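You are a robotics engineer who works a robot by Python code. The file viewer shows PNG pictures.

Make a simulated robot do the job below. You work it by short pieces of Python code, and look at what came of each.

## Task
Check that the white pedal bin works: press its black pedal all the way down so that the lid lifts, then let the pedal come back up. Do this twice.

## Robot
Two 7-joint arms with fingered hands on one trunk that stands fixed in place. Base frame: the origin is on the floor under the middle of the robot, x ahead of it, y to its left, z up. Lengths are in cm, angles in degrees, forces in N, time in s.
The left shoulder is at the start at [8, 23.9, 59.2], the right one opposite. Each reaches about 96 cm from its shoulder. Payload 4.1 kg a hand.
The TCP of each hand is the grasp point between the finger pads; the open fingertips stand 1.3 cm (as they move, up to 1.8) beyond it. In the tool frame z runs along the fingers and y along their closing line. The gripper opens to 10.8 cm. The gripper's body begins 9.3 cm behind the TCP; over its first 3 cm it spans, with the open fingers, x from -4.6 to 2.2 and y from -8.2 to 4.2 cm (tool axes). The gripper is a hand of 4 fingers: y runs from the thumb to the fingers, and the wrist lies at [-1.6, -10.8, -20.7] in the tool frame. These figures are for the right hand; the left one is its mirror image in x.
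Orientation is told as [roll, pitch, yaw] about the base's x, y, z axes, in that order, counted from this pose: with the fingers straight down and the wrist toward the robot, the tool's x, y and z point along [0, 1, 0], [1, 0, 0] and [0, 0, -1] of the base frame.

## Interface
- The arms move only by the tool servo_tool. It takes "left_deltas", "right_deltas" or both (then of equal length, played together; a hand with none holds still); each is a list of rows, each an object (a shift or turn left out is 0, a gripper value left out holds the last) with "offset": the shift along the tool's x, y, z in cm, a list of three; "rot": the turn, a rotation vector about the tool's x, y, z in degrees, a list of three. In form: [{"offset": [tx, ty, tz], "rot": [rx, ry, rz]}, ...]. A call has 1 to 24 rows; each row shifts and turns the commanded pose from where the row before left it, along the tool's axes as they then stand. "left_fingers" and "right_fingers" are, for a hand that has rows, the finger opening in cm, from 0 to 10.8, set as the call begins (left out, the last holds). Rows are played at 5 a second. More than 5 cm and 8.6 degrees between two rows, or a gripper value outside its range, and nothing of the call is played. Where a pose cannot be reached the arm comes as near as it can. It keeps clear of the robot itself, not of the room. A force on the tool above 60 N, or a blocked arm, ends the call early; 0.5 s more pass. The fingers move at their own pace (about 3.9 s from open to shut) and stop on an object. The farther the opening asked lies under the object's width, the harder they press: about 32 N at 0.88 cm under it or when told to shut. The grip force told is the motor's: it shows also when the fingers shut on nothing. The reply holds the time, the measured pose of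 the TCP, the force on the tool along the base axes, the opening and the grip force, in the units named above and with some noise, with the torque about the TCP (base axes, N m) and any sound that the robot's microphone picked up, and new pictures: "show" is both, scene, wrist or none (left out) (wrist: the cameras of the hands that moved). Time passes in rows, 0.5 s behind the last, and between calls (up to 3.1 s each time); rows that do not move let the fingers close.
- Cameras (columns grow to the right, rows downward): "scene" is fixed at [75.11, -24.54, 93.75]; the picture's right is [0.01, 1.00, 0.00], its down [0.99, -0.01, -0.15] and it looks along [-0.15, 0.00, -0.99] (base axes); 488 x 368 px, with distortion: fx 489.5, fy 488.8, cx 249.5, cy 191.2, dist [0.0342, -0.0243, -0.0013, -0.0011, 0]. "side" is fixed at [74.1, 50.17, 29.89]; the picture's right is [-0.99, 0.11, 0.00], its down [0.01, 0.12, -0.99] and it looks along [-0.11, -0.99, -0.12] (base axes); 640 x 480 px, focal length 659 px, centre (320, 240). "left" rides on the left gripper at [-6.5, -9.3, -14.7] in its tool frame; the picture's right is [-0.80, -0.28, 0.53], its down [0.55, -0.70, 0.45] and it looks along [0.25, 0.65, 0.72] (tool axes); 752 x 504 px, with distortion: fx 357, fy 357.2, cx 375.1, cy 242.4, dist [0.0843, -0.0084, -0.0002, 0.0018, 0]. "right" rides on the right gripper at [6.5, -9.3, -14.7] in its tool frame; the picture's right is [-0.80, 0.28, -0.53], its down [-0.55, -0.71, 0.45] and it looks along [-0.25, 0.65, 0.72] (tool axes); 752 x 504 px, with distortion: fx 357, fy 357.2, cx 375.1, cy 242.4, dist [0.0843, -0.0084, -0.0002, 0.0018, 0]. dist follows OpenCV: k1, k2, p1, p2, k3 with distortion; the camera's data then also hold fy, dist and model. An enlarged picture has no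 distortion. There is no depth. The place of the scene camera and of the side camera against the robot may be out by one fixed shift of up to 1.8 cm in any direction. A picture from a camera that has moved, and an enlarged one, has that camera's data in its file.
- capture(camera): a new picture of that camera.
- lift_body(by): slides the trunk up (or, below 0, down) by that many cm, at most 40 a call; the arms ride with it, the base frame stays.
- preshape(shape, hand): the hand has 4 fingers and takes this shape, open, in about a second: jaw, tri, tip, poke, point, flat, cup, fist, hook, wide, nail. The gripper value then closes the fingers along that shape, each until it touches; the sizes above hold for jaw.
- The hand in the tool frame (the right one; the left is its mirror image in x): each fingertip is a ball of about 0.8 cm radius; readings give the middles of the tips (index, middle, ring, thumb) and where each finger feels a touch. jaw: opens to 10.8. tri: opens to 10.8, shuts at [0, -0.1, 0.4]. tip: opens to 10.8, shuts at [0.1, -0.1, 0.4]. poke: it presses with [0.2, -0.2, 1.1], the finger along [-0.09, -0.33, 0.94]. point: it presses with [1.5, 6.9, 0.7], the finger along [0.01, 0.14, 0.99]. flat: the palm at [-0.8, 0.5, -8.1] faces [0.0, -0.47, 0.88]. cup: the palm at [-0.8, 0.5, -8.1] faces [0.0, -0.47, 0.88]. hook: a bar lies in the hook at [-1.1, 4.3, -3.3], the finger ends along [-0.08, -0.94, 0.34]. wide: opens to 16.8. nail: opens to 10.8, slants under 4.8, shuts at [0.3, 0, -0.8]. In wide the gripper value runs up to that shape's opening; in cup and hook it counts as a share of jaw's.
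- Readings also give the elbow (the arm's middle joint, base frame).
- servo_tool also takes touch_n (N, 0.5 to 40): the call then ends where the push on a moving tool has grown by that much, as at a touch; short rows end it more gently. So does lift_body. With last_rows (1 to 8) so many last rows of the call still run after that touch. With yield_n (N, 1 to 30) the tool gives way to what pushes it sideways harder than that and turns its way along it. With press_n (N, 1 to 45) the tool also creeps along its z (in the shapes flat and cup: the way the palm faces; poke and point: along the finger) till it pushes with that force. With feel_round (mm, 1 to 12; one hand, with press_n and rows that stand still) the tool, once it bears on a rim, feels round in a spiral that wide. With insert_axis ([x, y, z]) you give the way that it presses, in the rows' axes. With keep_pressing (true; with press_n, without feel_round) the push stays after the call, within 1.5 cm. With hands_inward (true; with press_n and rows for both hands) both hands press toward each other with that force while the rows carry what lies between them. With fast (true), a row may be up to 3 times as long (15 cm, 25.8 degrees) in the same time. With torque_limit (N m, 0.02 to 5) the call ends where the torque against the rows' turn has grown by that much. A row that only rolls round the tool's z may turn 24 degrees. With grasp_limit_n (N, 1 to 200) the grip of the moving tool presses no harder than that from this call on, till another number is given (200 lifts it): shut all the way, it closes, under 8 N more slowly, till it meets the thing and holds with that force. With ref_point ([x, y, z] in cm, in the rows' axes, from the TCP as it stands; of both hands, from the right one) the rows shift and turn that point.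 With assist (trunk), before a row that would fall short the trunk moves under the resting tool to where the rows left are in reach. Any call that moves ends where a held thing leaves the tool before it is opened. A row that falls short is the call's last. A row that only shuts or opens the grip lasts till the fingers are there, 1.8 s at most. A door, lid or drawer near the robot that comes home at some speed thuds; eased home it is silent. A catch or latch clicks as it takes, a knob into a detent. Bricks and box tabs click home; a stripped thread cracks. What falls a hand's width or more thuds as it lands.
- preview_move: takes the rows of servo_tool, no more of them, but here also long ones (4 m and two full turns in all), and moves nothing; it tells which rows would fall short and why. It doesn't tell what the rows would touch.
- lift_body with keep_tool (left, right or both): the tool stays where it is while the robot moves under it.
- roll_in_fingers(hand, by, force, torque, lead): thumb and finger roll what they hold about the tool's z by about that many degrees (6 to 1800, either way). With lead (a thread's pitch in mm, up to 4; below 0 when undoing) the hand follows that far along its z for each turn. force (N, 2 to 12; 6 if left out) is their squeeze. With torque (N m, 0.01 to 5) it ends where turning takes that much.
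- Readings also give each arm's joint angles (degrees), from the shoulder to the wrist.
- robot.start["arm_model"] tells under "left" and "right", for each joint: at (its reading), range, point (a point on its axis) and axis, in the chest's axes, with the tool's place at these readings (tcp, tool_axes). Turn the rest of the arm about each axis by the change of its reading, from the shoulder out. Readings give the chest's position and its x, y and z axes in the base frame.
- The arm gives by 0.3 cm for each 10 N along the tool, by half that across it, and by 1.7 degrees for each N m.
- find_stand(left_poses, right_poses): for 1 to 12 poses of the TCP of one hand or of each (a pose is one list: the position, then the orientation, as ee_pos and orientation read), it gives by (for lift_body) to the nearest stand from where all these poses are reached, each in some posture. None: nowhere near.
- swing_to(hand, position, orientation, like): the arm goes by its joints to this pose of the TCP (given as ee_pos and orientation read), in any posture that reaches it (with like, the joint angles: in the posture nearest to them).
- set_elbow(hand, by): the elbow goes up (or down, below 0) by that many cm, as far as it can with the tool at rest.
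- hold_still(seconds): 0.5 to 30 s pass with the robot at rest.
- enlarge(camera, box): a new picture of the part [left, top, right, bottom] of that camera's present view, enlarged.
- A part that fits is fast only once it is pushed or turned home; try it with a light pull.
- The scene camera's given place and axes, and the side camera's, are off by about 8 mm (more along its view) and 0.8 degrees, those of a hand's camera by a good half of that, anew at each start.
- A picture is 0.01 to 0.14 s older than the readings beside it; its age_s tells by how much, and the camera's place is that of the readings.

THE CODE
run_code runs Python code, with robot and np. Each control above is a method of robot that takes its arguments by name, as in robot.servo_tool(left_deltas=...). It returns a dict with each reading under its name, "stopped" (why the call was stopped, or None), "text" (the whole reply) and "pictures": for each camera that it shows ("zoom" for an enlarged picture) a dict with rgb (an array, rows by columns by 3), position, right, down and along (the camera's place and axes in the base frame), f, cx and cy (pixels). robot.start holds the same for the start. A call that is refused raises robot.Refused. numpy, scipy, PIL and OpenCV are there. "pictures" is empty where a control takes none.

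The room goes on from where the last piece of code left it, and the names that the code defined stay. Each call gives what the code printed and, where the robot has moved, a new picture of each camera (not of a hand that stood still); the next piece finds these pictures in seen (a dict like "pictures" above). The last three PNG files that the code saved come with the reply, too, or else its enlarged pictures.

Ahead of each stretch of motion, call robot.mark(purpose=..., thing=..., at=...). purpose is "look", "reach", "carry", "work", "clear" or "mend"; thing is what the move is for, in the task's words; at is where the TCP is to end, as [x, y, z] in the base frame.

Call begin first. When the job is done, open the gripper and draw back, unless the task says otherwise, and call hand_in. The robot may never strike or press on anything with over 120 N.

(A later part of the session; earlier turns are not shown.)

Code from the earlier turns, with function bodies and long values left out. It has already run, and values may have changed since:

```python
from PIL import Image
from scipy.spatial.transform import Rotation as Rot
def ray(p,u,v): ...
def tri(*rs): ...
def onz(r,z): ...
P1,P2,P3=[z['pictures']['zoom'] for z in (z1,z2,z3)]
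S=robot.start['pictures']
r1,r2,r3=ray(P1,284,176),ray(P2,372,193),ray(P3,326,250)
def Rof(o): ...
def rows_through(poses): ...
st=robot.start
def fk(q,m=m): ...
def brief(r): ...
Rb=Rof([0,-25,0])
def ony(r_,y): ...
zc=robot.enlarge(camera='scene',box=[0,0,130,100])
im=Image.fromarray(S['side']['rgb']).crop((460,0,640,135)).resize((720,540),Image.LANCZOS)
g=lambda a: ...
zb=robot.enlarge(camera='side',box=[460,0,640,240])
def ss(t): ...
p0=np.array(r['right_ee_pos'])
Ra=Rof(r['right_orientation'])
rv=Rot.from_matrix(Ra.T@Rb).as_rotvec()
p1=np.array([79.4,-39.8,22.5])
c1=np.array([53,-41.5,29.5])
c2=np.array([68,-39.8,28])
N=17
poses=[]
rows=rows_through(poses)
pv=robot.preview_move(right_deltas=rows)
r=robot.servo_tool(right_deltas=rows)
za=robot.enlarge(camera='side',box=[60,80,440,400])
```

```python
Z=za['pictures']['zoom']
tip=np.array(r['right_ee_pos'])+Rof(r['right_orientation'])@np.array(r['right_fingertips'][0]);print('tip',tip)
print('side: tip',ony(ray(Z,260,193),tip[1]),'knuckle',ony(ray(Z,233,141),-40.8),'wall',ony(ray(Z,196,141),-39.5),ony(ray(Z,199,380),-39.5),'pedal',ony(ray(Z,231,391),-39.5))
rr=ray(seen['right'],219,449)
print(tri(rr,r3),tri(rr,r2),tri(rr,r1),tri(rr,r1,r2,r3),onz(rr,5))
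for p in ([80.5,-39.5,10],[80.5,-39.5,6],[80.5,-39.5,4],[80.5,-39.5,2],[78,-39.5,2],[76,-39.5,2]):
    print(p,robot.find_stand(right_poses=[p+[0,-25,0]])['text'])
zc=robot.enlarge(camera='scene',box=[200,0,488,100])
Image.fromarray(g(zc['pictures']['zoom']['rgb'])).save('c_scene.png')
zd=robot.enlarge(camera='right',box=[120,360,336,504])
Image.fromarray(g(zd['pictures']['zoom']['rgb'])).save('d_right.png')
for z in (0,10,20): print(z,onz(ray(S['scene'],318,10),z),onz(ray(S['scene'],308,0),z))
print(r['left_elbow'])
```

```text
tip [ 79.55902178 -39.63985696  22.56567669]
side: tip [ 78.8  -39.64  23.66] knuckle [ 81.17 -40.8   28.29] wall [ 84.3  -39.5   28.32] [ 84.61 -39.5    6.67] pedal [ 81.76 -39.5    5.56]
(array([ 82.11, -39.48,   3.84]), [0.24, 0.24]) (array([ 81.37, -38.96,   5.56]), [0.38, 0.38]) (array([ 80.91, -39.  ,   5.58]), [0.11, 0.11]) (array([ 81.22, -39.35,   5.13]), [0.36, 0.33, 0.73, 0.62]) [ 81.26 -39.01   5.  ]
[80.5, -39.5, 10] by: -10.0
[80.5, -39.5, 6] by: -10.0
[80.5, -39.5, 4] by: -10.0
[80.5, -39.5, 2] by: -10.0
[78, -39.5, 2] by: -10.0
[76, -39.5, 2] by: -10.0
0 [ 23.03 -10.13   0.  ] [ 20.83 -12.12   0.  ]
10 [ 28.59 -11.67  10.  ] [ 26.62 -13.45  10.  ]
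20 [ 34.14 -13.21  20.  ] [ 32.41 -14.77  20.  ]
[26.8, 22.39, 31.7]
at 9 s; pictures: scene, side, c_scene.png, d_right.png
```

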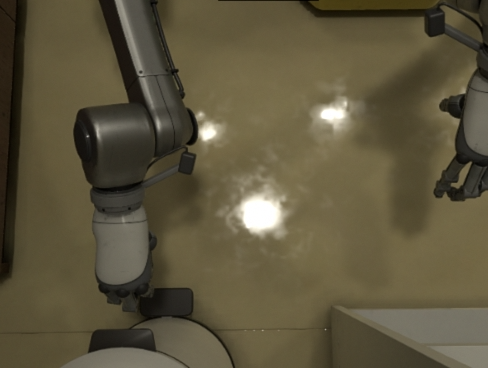

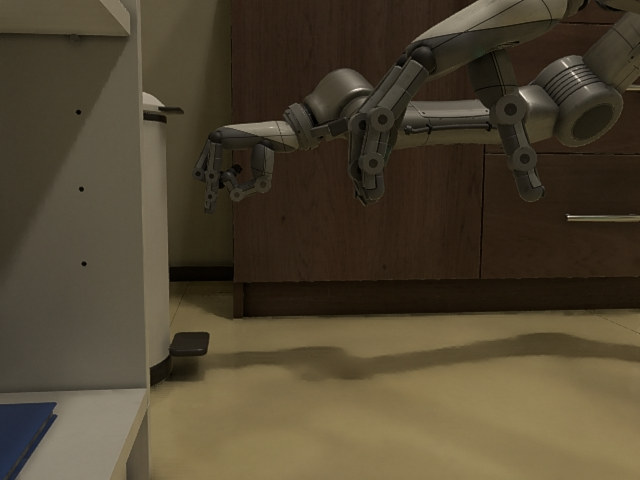

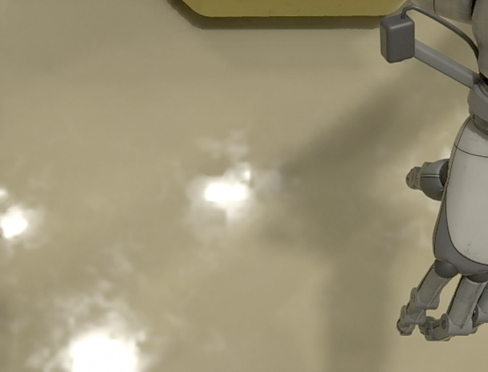

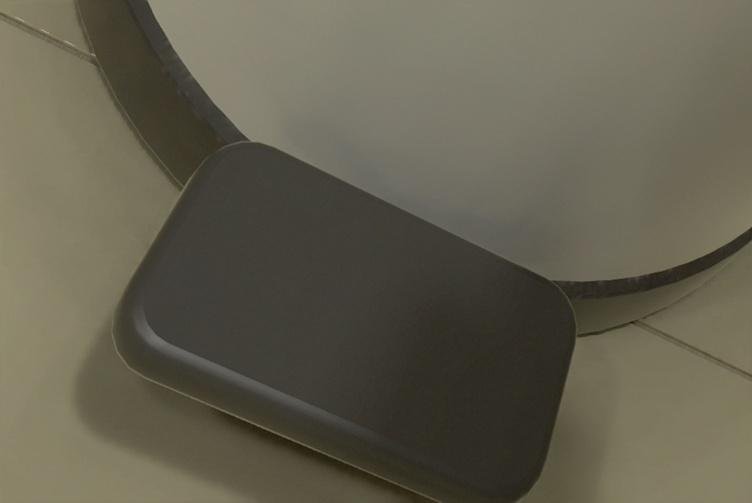

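```python
robot.mark(purpose='reach',thing='black pedal of the white pedal bin',at=[79.4,-39.8,12.6])
r=robot.lift_body(by=-10);brief(r);print(r['left_elbow'],r['left_ee_pos'])
za=robot.enlarge(camera='side',box=[110,220,330,385])
Image.fromarray(g(za['pictures']['zoom']['rgb'])).save('side.png')
```

```text
stopped : None
  time_s : 10.1
  right_ee_pos : [79.28, -39.93, 17.04]
  right_orientation : [0.2, -25.0, -0.2]
  right_ft_force : [-0.6, 0.5, -1.0]
  right_wrist_torque : [0.02, -0.01, -0.01]
  right_grip_width : 0.0
  right_grip_force : 0.0
  right_shape : poke
  right_fingertips : [[0.19, 0.12, 0.26], [-0.91, -0.43, -5.19], [-2.72, -0.78, -5.86], [0.57, -0.35, -4.43]]
  right_joint angles : [26.4, 35.9, -25.4, 73.3, 10.8, -28.9, 37.2]
  right_elbow : [27.03, -43.68, 32.26]
  trunk travel left (down, up) : [-9.8, 84.2]
  chest position : [0.18, -0.05, 59.12]
  stops so far : 1
[26.33, 22.28, 25.78] [60.04, 2.03, 21.15]
at 10 s; pictures: scene, right, left, side, side.png
```

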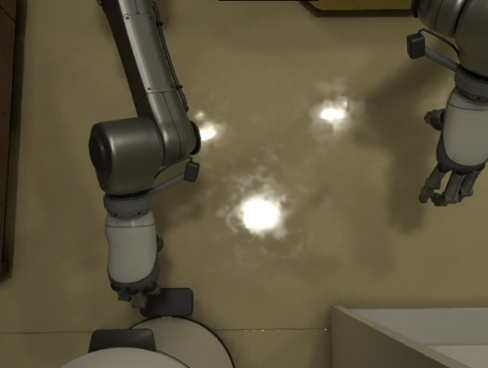

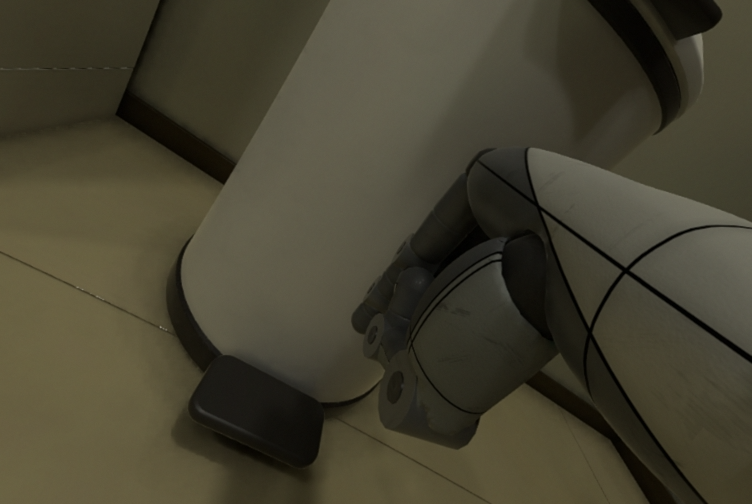

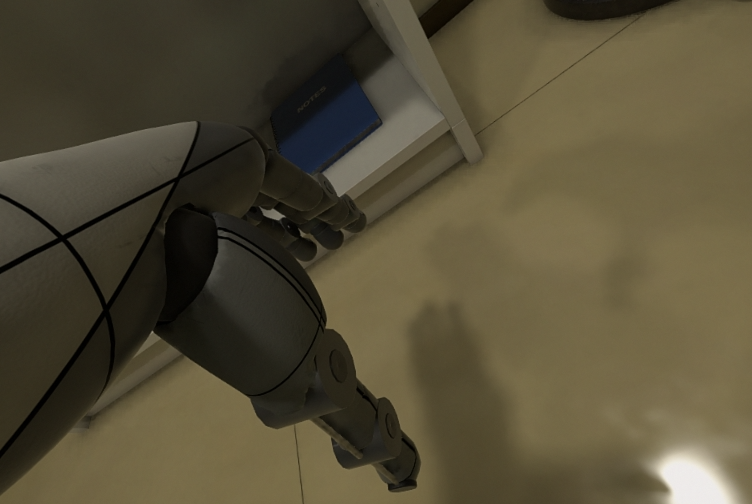

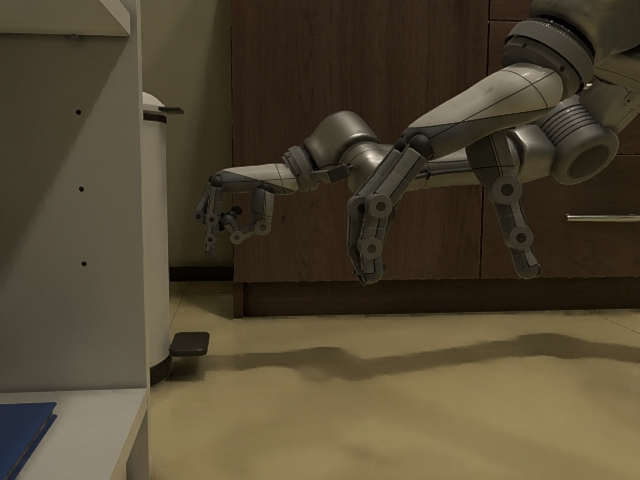

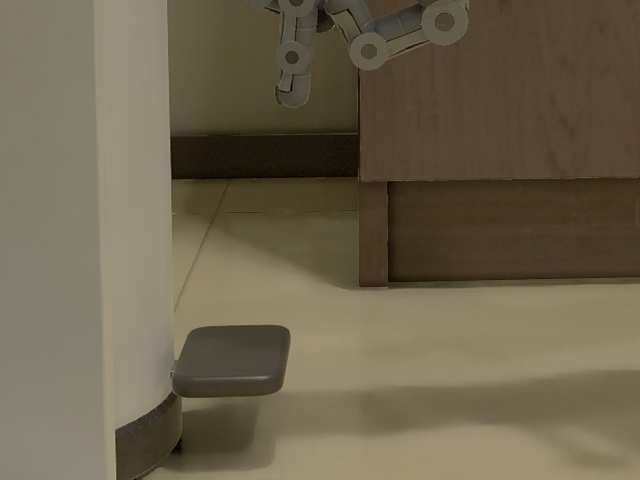

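```python
print(r['text'])
c=robot.capture(camera='side');print(c['text'])
cur=(np.array(r['right_ee_pos']),Rof(r['right_orientation']))
for x in (80.8,81.5,82.5):
  for zz in (2,0.5):
    print(x,zz,robot.preview_move(right_deltas=rows_through([cur,([x,-39.4,7.5],Rb),([x,-39.4,zz],Rb)]))['text'])
Z=za['pictures']['zoom']
tip=np.array(r['right_ee_pos'])+Rof(r['right_orientation'])@np.array(r['right_fingertips'][0]);print('tip',tip)
print('side: tip',ony(ray(Z,293,91),tip[1]),'pedal',ony(ray(Z,234,350),-39.3))
print(onz(ray(seen['right'],259,407),4.6),tri(ray(seen['right'],259,407),rr))
```

```text
time_s: 10.1
left_ee_pos: [60.04, 2.03, 21.15]
left_orientation: [0.1, 0.1, 0.0]
left_ft_force: [0.1, 0.1, -0.1]
left_wrist_torque: [0.0, 0.01, -0.03]
left_grip_width: 10.76
left_grip_force: 0.1
left_shape: jaw
left_fingertips: [[-0.91, 6.07, 0.38], [1.01, 6.28, 0.43], [2.8, 6.26, 0.02], [0.7, -6.11, 0.23]]
left_joint angles: [26.3, 3.0, -37.9, 103.5, -7.5, -94.3, 44.5]
left_elbow: [26.33, 22.28, 25.78]
left hand out of reach, approached as far as the arm can: row 1 (row 1: the arm would meet the robot's body; short by 4.1 cm and 0.0 degrees)
right_ee_pos: [79.28, -39.93, 17.04]
right_orientation: [0.2, -25.0, -0.2]
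right_ft_force: [-0.6, 0.5, -1.0]
right_wrist_torque: [0.02, -0.01, -0.01]
right_grip_width: 0.0
right_grip_force: 0.0
right_shape: poke
right_fingertips: [[0.19, 0.12, 0.26], [-0.91, -0.43, -5.19], [-2.72, -0.78, -5.86], [0.57, -0.35, -4.43]]
right_joint angles: [26.4, 35.9, -25.4, 73.3, 10.8, -28.9, 37.2]
right_elbow: [27.03, -43.68, 32.26]
trunk travel left (down, up): [-9.8, 84.2]
chest position: [0.18, -0.05, 59.12]
chest axes: [[1.0, 0.0, -0.0038], [0.0, 1.0, 0.0014], [0.0038, -0.0014, 1.0]]
stops so far: 1
taken
80.8 2 every row is in reach
right fingertips at the last pose, as now bent (base frame): [[81.1, -39.2, 1.6], [78.3, -40.2, 6.3], [77.6, -42.0, 6.8], [78.7, -38.7, 5.7]]
80.8 0.5 every row is in reach
right fingertips at the last pose, as now bent (base frame): [[81.1, -39.2, 0.1], [78.3, -40.3, 4.8], [77.6, -42.1, 5.3], [78.7, -38.8, 4.2]]
81.5 2 every row is in reach
right fingertips at the last pose, as now bent (base frame): [[81.8, -39.2, 1.6], [79.0, -40.2, 6.3], [78.3, -42.0, 6.8], [79.4, -38.8, 5.7]]
81.5 0.5 every row is in reach
right fingertips at the last pose, as now bent (base frame): [[81.8, -39.2, 0.1], [79.0, -40.3, 4.8], [78.3, -42.1, 5.3], [79.4, -38.8, 4.2]]
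82.5 2 every row is in reach
right fingertips at the last pose, as now bent (base frame): [[82.8, -39.2, 1.6], [80.0, -40.2, 6.3], [79.3, -42.0, 6.8], [80.4, -38.7, 5.7]]
82.5 0.5 right hand would fall short: row 2 (row 2: the arm is stretched; short by 2.1 cm and 0.0 degrees; the last pose is in reach with the trunk moved by -5.0 cm; with assist the robot looks for a place from which the rows are in reach)
right fingertips at the last pose, as now bent (base frame): [[82.8, -39.2, 0.1], [80.0, -40.2, 4.8], [79.3, -42.0, 5.3], [80.4, -38.7, 4.2]]
tip [ 79.49902178 -39.73985696  16.85567669]
side: tip [ 78.82 -39.74  17.86] pedal [ 81.78 -39.3    5.66]
[ 81.32 -39.31   4.6 ] (array([ 81.79, -39.34,   4.05]), [0.14, 0.14])
at 10 s; pictures: scene, side
```

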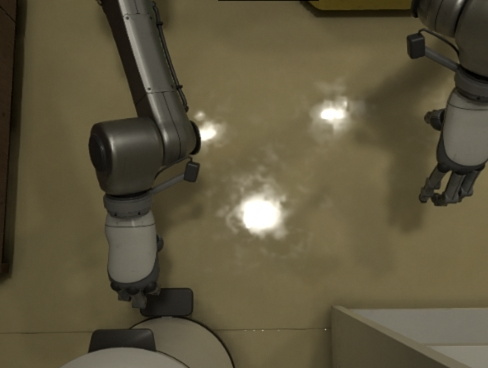

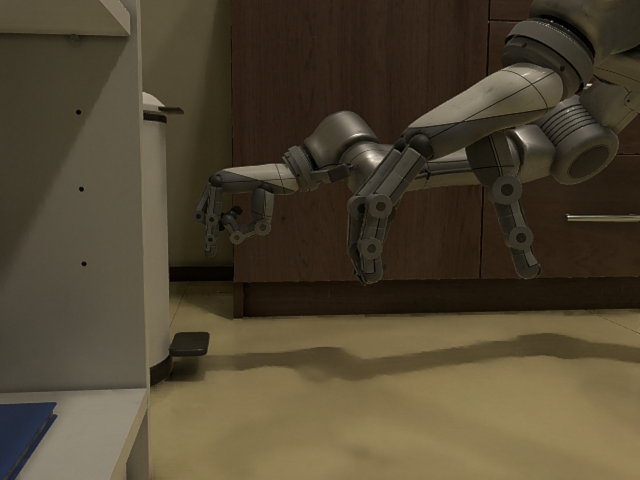

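```python
def line(pa,Ra_,pb,Rb_,n,smooth=True):
    rv=Rot.from_matrix(Ra_.T@Rb_).as_rotvec();pa=np.array(pa,float);pb=np.array(pb,float)
    return [(pa+(pb-pa)*s,Ra_@Rot.from_rotvec(rv*s).as_matrix()) for s in [(ss(i/n) if smooth else i/n) for i in range(n+1)]]
hover=[80.9,-39.5,6.8]
robot.mark(purpose='reach',thing='black pedal of the white pedal bin',at=hover)
r=robot.servo_tool(right_deltas=rows_through(line(*cur,hover,Rb,7)));brief(r)
def look():
    za=robot.enlarge(camera='side',box=[120,260,300,395])
    Image.fromarray(g(za['pictures']['zoom']['rgb'])).save('side.png');return za['pictures']['zoom']
Z=look()
```

```text
stopped : None
  time_s : 12.1
  right_ee_pos : [80.94, -39.51, 6.56]
  right_orientation : [-0.2, -24.9, 0.2]
  right_ft_force : [0.3, 1.0, 0.2]
  right_wrist_torque : [0.03, 0.0, 0.04]
  right_grip_width : 0.0
  right_grip_force : 0.1
  right_shape : poke
  right_fingertips : [[0.19, 0.12, 0.26], [-0.91, -0.43, -5.19], [-2.72, -0.78, -5.86], [0.57, -0.35, -4.43]]
  right_joint angles : [31.0, 25.2, -23.4, 46.6, 6.6, -11.0, 32.4]
  right_elbow : [30.06, -36.78, 30.57]
  right joints allow a turn about the tool's z of : [90.0, -40.0]
  trunk travel left (down, up) : [-9.8, 84.2]
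  chest position : [0.19, -0.04, 59.11]
  stops so far : 1
at 12 s; pictures: scene, right, side, side.png
```

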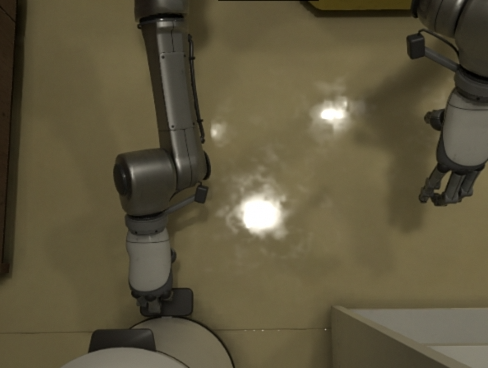

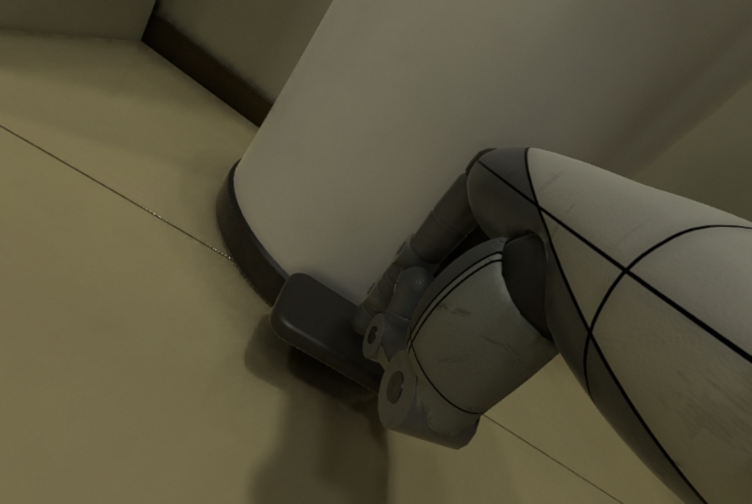

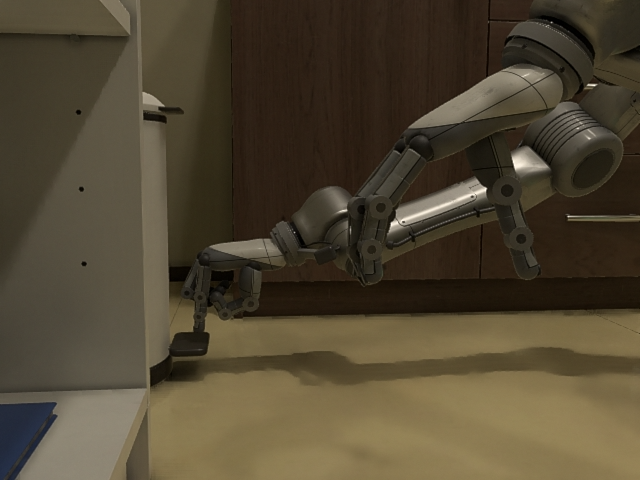

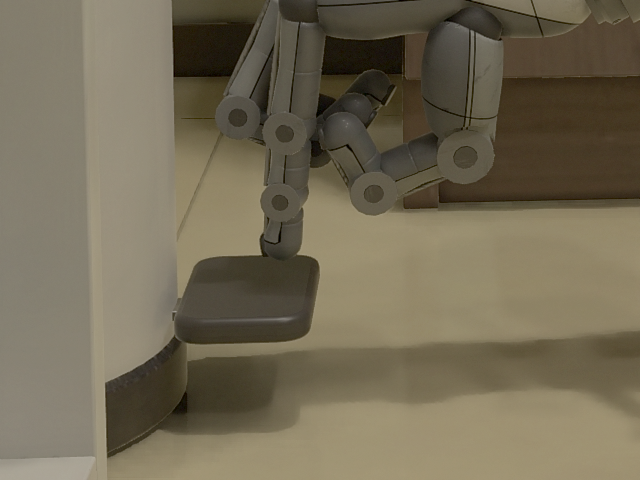

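```python
robot.mark(purpose='work',thing='black pedal: press all the way down, first time',at=[81.35,-39.5,2.2])
path=[hover,[81.15,-39.5,6.45],[81.35,-39.5,6.05]]+[[81.35,-39.5,z] for z in np.arange(5.7,1.75,-0.3)]
r=robot.servo_tool(right_deltas=rows_through([(p,Rb) for p in path]),touch_n=22);print(r['text'])
Z=look()
```

```text
time_s: 15.6
left_ee_pos: [60.02, 2.05, 21.19]
left_orientation: [0.1, 0.0, 0.0]
left_ft_force: [0.5, 0.2, 0.2]
left_wrist_torque: [0.02, 0.03, -0.03]
left_grip_width: 10.76
left_grip_force: 0.0
left_shape: jaw
left_fingertips: [[-0.91, 6.07, 0.38], [1.01, 6.28, 0.43], [2.8, 6.26, 0.02], [0.7, -6.11, 0.23]]
left_joint angles: [26.3, 2.9, -38.0, 103.3, -7.5, -94.2, 44.5]
left_elbow: [26.37, 22.58, 25.86]
right_ee_pos: [81.71, -39.48, 2.5]
right_orientation: [-0.1, -25.6, 0.2]
right_ft_force: [-3.3, 1.5, 17.6]
right_wrist_torque: [0.06, -0.11, 0.0]
right_grip_width: 0.0
right_grip_force: 0.0
right_shape: poke
right_fingertips: [[0.28, -0.2, 0.19], [-0.91, -0.43, -5.19], [-2.72, -0.78, -5.86], [0.53, -0.39, -4.4]]
right_touch: [[0.52, 0.21, 1.01], -, -, -]
right_joint angles: [38.8, 19.7, -24.8, 23.0, 11.1, 4.1, 27.6]
right_elbow: [34.82, -32.65, 32.9]
right joints allow a turn about the tool's z of: [0.0, 0.0]
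trunk travel left (down, up): [-9.8, 84.2]
chest position: [0.06, 0.01, 59.14]
chest axes: [[1.0, 0.0, -0.0017], [0.0, 1.0, -0.0001], [0.0017, 0.0001, 1.0]]
heard: click
stops so far: 1
at 16 s; pictures: scene, right, side, side.png
```

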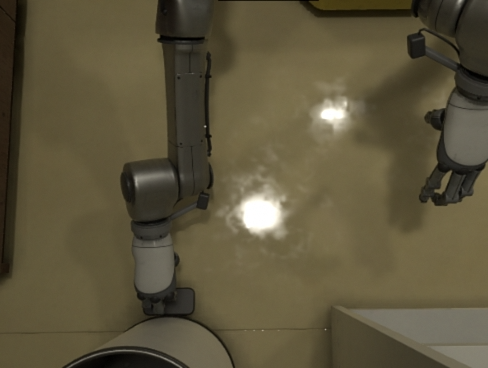

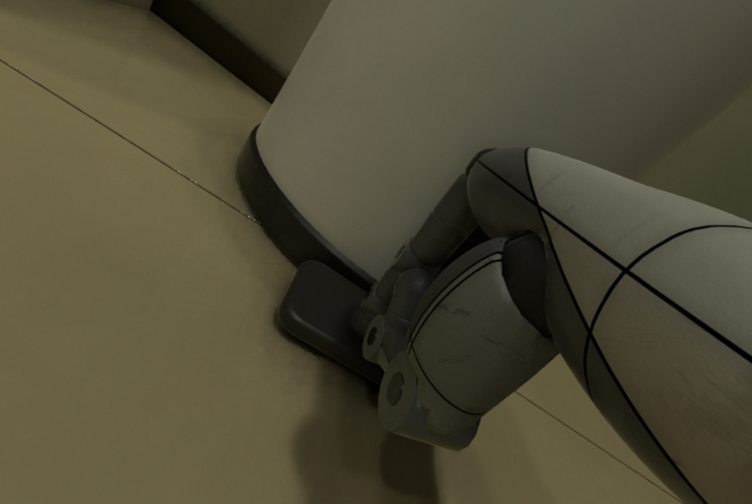

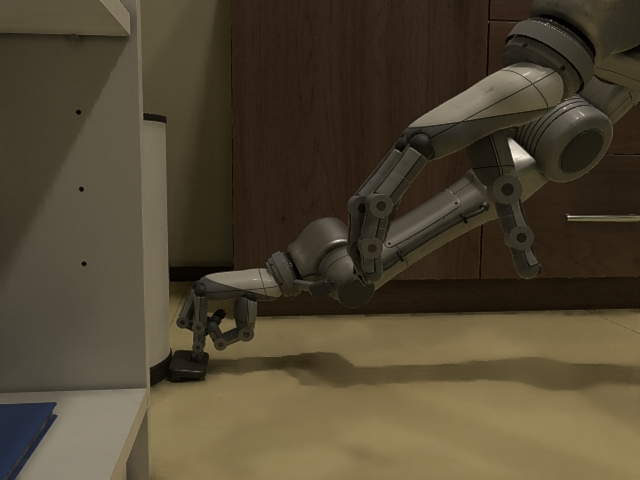

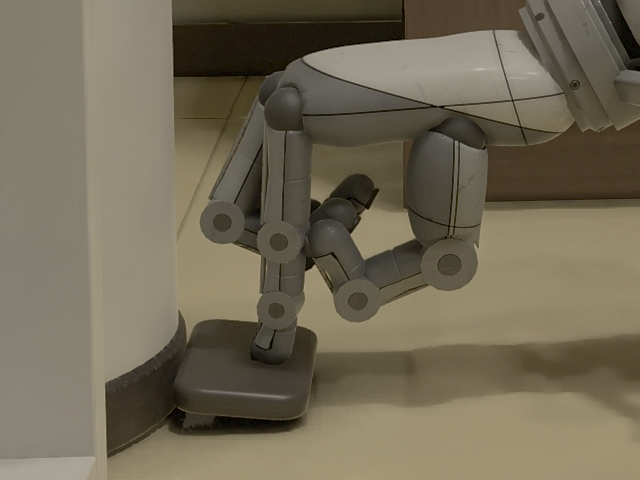

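```python
e1=robot.enlarge(camera='side',box=[140,320,247,400])['pictures']['zoom']
s1=robot.enlarge(camera='scene',box=[50,248,250,368])['pictures']['zoom']
r=robot.servo_tool(right_deltas=rows_through([([0,0,0],Rb),([0,0,-0.15],Rb),([0,0,-0.3],Rb)]),touch_n=15);brief(r)
e2=robot.enlarge(camera='side',box=[140,320,247,400])['pictures']['zoom']
Image.fromarray(g(np.hstack([e1['rgb'],e2['rgb']]))).save('side.png')
Image.fromarray(g(s1['rgb'])).save('sc.png')
```

```text
stopped : None
  time_s : 16.5
  right_ee_pos : [81.89, -39.49, 2.41]
  right_orientation : [0.1, -25.7, 0.2]
  right_ft_force : [-9.2, 0.4, 30.0]
  right_wrist_torque : [0.21, -0.04, 0.09]
  right_grip_width : 0.0
  right_grip_force : 0.1
  right_shape : poke
  right_fingertips : [[0.37, -0.4, 0.25], [-0.91, -0.43, -5.19], [-2.72, -0.78, -5.86], [0.53, -0.39, -4.4]]
  right_touch : [[0.56, 0.0, 1.0], None, None, None]
  right_joint angles : [41.1, 19.3, -28.7, 17.8, 14.6, 7.3, 28.0]
  right_elbow : [35.36, -31.66, 33.83]
  right joints allow a turn about the tool's z of : [0.0, 0.0]
  trunk travel left (down, up) : [-9.8, 84.2]
  chest position : [0.09, 0.01, 59.09]
  stops so far : 1
at 17 s; pictures: scene, side, side.png, sc.png
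```

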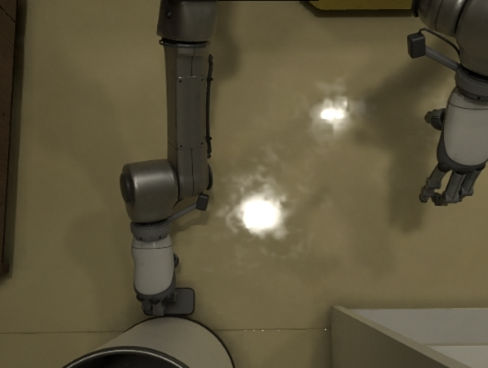

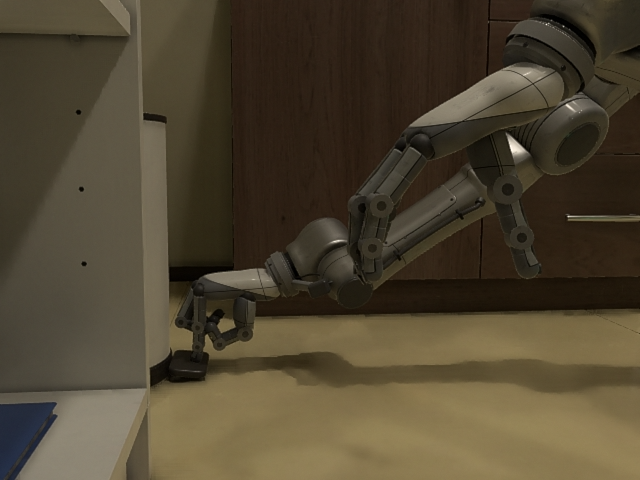

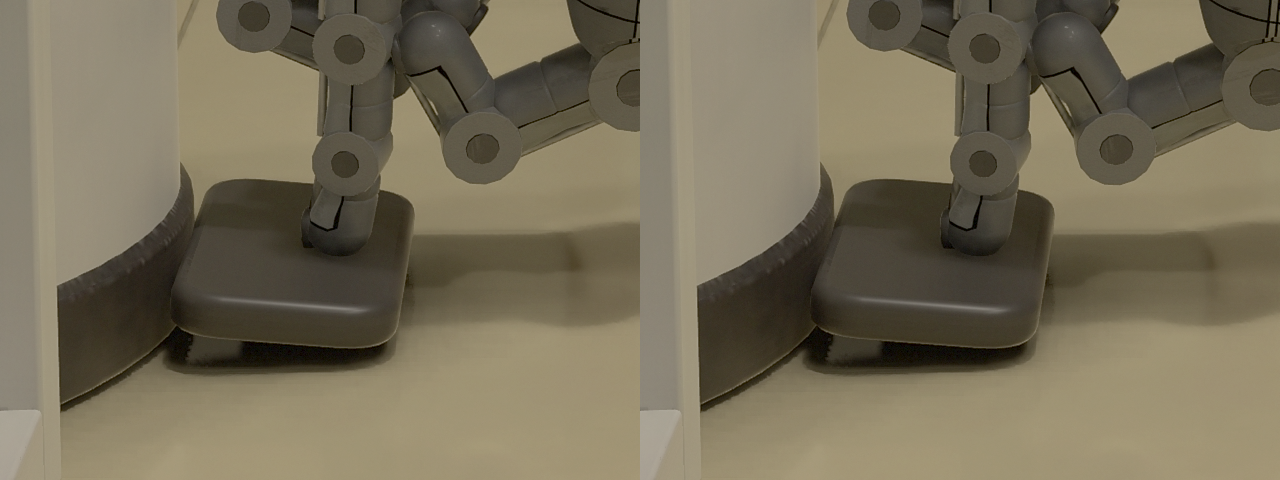

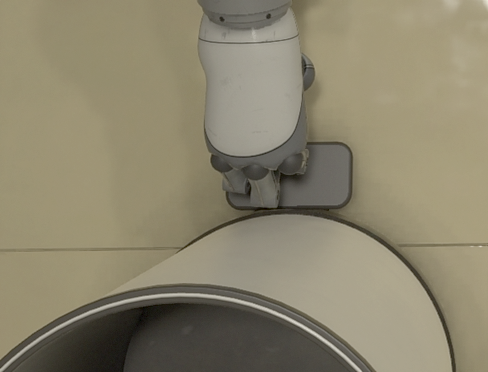

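```python
robot.mark(purpose='work',thing='black pedal: let it come back up, first time',at=[81.35,-39.5,6.5])
up=[1.5,1.9,2.3,2.7,3.1,3.5,3.9,4.25,4.6,4.9,5.15,5.4,5.65,6.0,6.5]
r=robot.servo_tool(right_deltas=rows_through([([81.35,-39.5,z],Rb) for z in up]));brief(r)
za=robot.enlarge(camera='side',box=[60,80,480,395])
Image.fromarray(g(za['pictures']['zoom']['rgb'])).save('side.png')
```

```text
stopped : None
  time_s : 19.8
  right_ee_pos : [81.4, -39.47, 6.25]
  right_orientation : [-0.2, -25.1, 0.1]
  right_ft_force : [-0.1, 0.0, 1.2]
  right_wrist_torque : [0.01, 0.0, -0.01]
  right_grip_width : 0.0
  right_grip_force : 0.1
  right_shape : poke
  right_fingertips : [[0.32, -0.21, 0.25], [-0.91, -0.43, -5.19], [-2.72, -0.78, -5.86], [0.53, -0.39, -4.4]]
  right_joint angles : [32.1, 24.6, -23.6, 44.0, 6.3, -9.4, 32.7]
  right_elbow : [30.96, -36.4, 31.15]
  right joints allow a turn about the tool's z of : [30.0, -30.0]
  trunk travel left (down, up) : [-9.8, 84.2]
  chest position : [0.25, -0.09, 59.14]
  heard : thud
  stops so far : 1
at 20 s; pictures: scene, right, side, side.png
```

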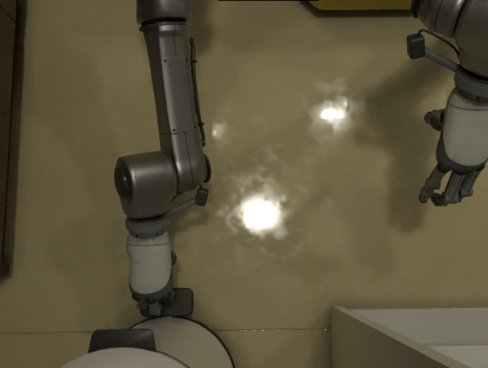

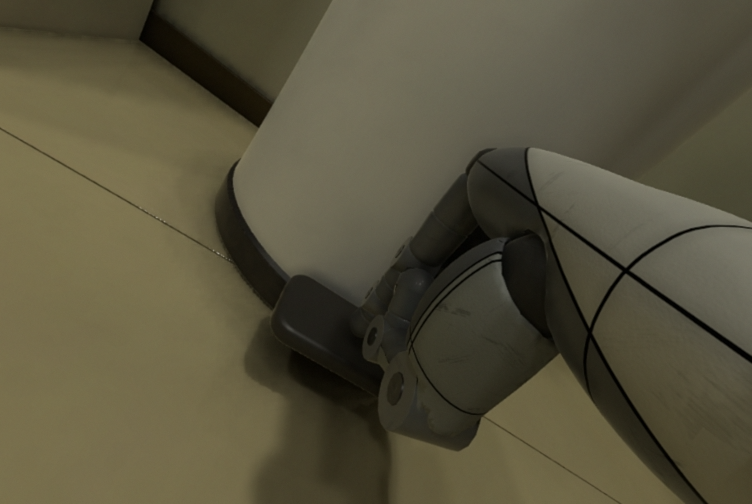

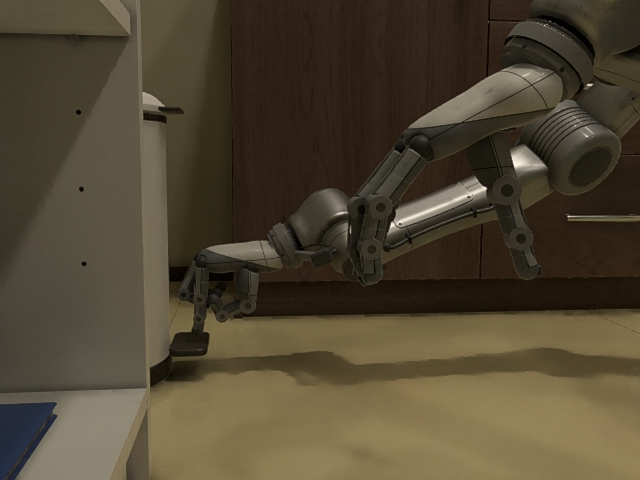

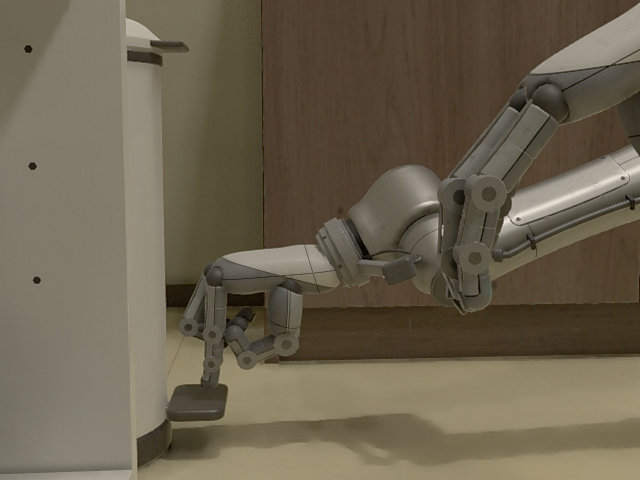

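```python
robot.mark(purpose='work',thing='black pedal: press all the way down, second time',at=[81.5,-39.5,2.4])
dn=[6.5,6.05]+list(np.linspace(5.7,1.7,14))
r=robot.servo_tool(right_deltas=rows_through([([81.35,-39.5,z],Rb) for z in dn]),touch_n=28);brief(r)
e3=robot.enlarge(camera='side',box=[140,320,247,400])['pictures']['zoom']
Image.fromarray(g(np.hstack([e2['rgb'],e3['rgb']]))).save('side.png')
```

```text
stopped : None
  time_s : 23.3
  right_ee_pos : [81.68, -39.55, 2.44]
  right_orientation : [-0.1, -25.8, 0.3]
  right_ft_force : [-9.7, 0.9, 21.2]
  right_wrist_torque : [0.12, -0.06, 0.04]
  right_grip_width : 0.0
  right_grip_force : 0.0
  right_shape : poke
  right_fingertips : [[0.3, -0.11, 0.26], [-0.91, -0.43, -5.19], [-2.72, -0.78, -5.86], [0.53, -0.39, -4.4]]
  right_touch : [[0.57, 0.22, 1.07], None, None, None]
  right_joint angles : [39.1, 19.5, -24.8, 22.0, 10.6, 4.9, 28.0]
  right_elbow : [34.57, -32.06, 32.81]
  right joints allow a turn about the tool's z of : [0.0, 0.0]
  trunk travel left (down, up) : [-9.8, 84.2]
  chest position : [0.18, 0.05, 59.06]
  heard : click
  stops so far : 1
at 23 s; pictures: scene, right, side, side.png
```

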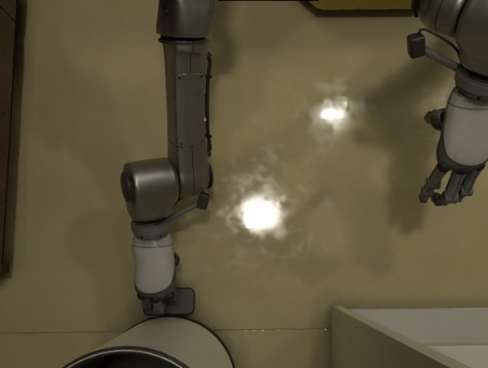

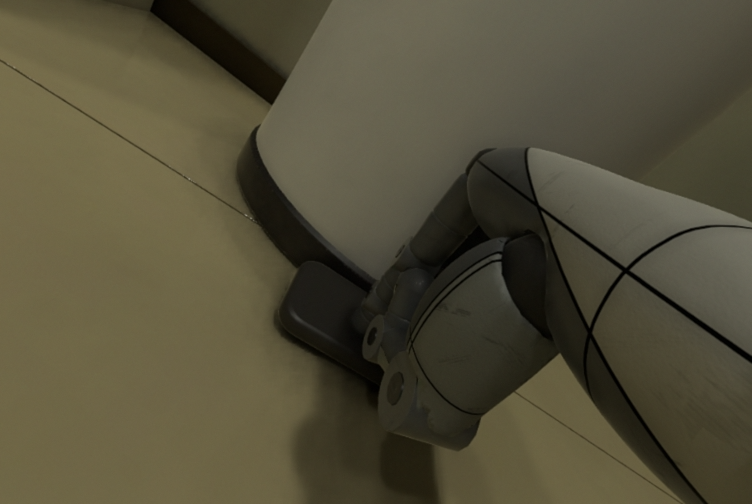

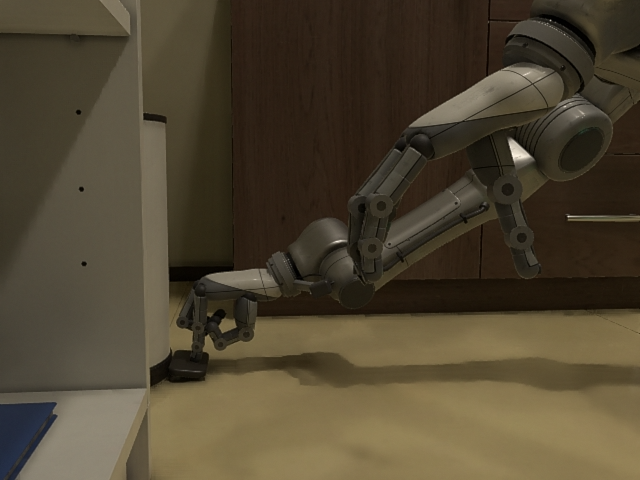

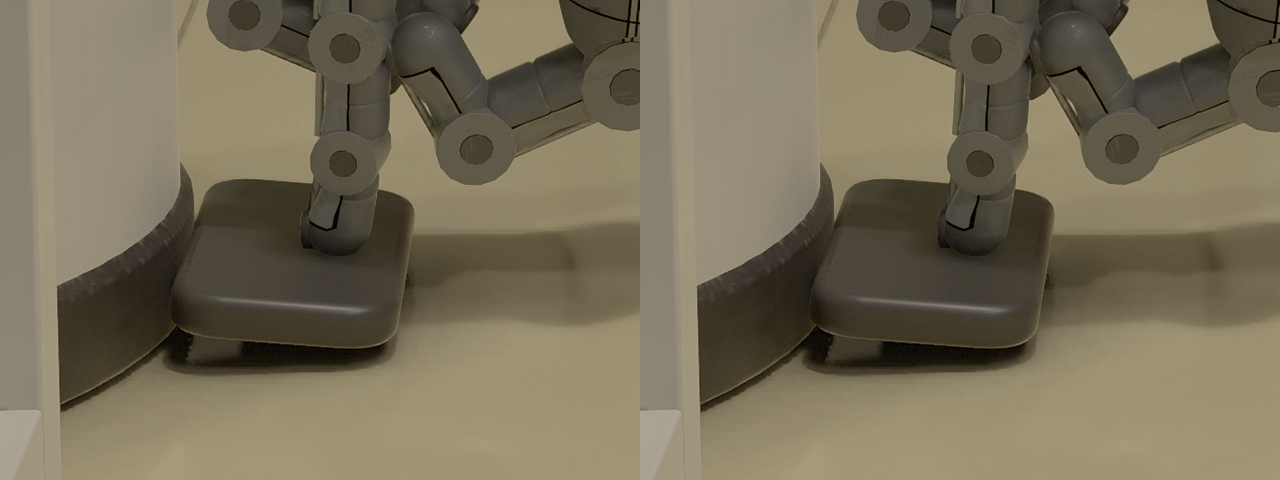

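```python
robot.mark(purpose='work',thing='black pedal: let it come back up, second time',at=[81.35,-39.5,6.6])
up=[1.7,2.1,2.5,2.9,3.3,3.65,4.0,4.3,4.55,4.75,4.9,5.02,5.14,5.26,5.38,5.5,5.62,5.74,5.86,6.0,6.25,6.6]
r=robot.servo_tool(right_deltas=rows_through([([81.35,-39.5,z],Rb) for z in up]));brief(r)
assert r['stopped'] is None
end=np.array([68,-38,17.]);p0=np.array([81.35,-39.5,6.6]);c=np.array([78,-39.5,13.])
robot.mark(purpose='clear',thing='white pedal bin',at=end.tolist())
poses=[((1-s)**2*p0+2*s*(1-s)*c+s*s*end,Rb) for s in [ss(i/9) for i in range(10)]]
rows=rows_through(poses)
pv=robot.preview_move(right_deltas=rows);assert 'every row is in reach' in pv['text'],pv['text']
r=robot.servo_tool(right_deltas=rows);brief(r)
assert r['stopped'] is None
r=robot.preshape(shape='jaw',hand='right');brief(r)
s2=robot.enlarge(camera='scene',box=[50,248,250,368])['pictures']['zoom']
s3=robot.enlarge(camera='side',box=[120,300,240,400])['pictures']['zoom']
Image.fromarray(g(np.hstack([P1['rgb'],s2['rgb']]))).save('sc.png')
Image.fromarray(g(np.hstack([P2['rgb'],s3['rgb']]))).save('side.png')
```

```text
stopped : None
  time_s : 28.0
  right_ee_pos : [81.3, -39.61, 6.41]
  right_orientation : [-0.2, -25.1, 0.1]
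  right_ft_force : [-0.3, -0.1, -0.8]
  right_wrist_torque : [-0.01, -0.01, -0.01]
  right_grip_width : 0.0
  right_grip_force : 0.1
  right_shape : poke
  right_fingertips : [[0.3, -0.11, 0.26], [-0.91, -0.43, -5.19], [-2.72, -0.78, -5.86], [0.53, -0.39, -4.4]]
  right_joint angles : [31.8, 24.8, -23.5, 44.7, 6.4, -9.7, 32.6]
  right_elbow : [30.65, -36.73, 30.83]
  right joints allow a turn about the tool's z of : [30.0, -30.0]
  trunk travel left (down, up) : [-9.8, 84.2]
  chest position : [0.14, -0.06, 59.2]
  heard : thud
  stops so far : 1
  stopped : None
  time_s : 30.3
  right_ee_pos : [68.01, -37.89, 16.97]
  right_orientation : [-0.2, -25.1, 0.1]
  right_ft_force : [-0.9, 0.6, 0.1]
  right_wrist_torque : [0.01, 0.04, -0.01]
  right_grip_width : 0.0
  right_grip_force : 0.1
  right_shape : poke
  right_fingertips : [[0.37, -0.01, 0.27], [-0.91, -0.43, -5.19], [-2.72, -0.78, -5.86], [0.63, -0.28, -4.4]]
  right_joint angles : [9.4, 37.4, -20.8, 97.1, 2.1, -37.2, 41.5]
  right_elbow : [16.21, -46.11, 29.1]
  right joints allow a turn about the tool's z of : [40.0, -320.0]
  trunk travel left (down, up) : [-9.8, 84.2]
  chest position : [0.1, -0.07, 59.18]
  stops so far : 1
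  stopped : None
  time_s : 31.2
  right_ee_pos : [68.02, -37.89, 16.95]
  right_orientation : [-0.2, -25.1, 0.1]
  right_ft_force : [0.6, 0.3, -0.2]
  right_wrist_torque : [-0.01, -0.01, 0.01]
  right_grip_width : 10.49
  right_grip_force : 0.0
  right_shape : jaw
  right_fingertips : [[0.74, 5.85, 0.46], [-1.02, 5.74, 0.45], [-2.97, 5.61, 0.12], [-0.62, -5.74, 0.3]]
  right_joint angles : [9.4, 37.4, -20.8, 97.1, 2.2, -37.2, 41.4]
  right_elbow : [16.21, -46.11, 29.1]
  trunk travel left (down, up) : [-9.8, 84.2]
  chest position : [0.1, -0.07, 59.18]
  stops so far : 1
at 31 s; pictures: scene, right, side, sc.png, side.png
```

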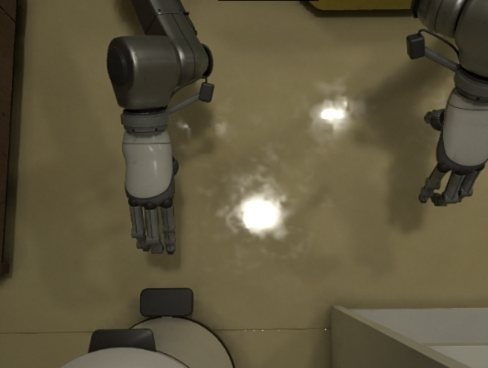

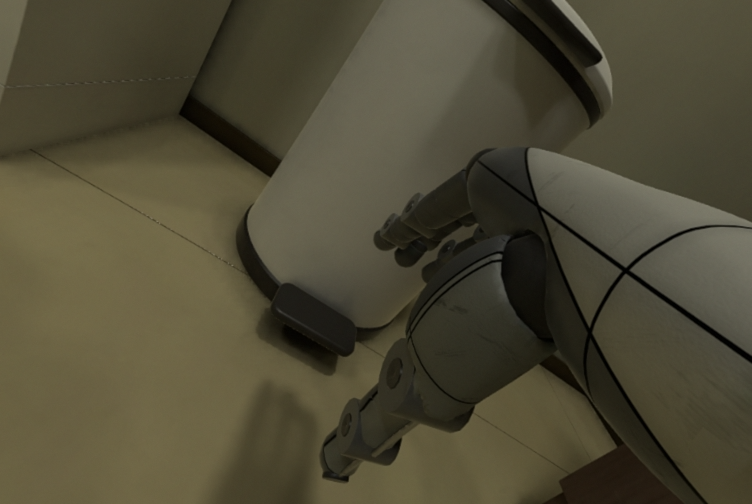

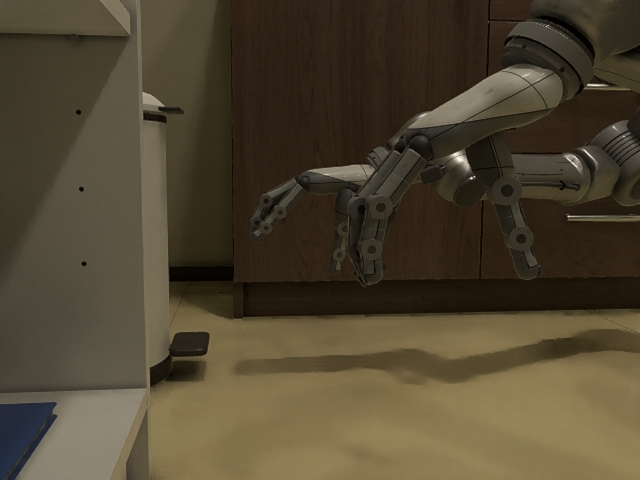

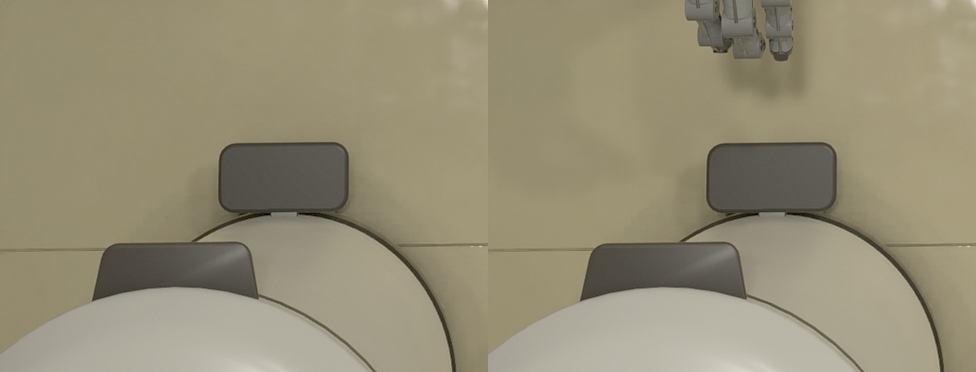

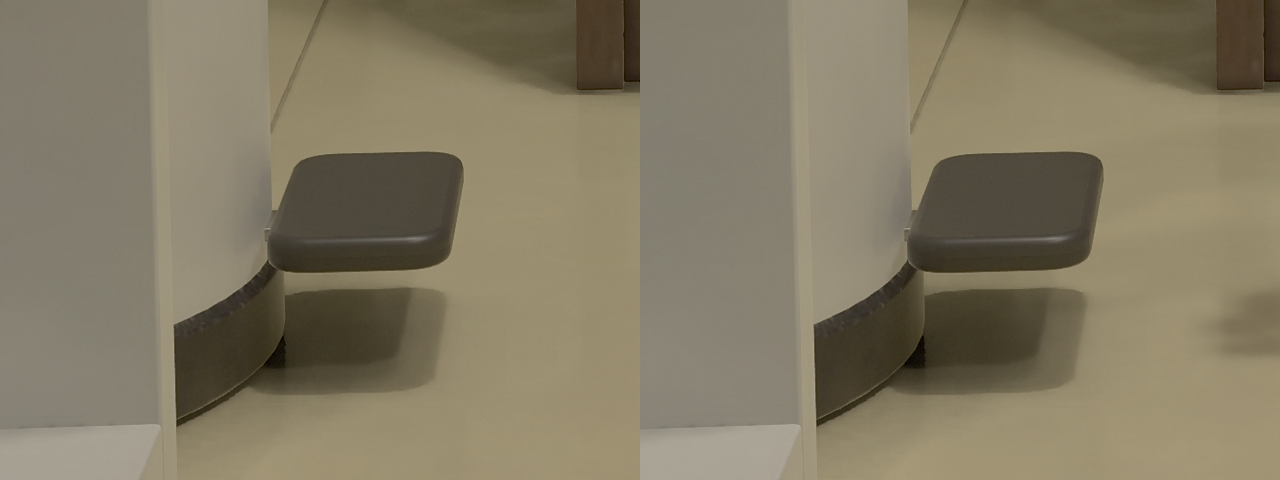

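Request:
hand_in()

```text
Handed in.
```

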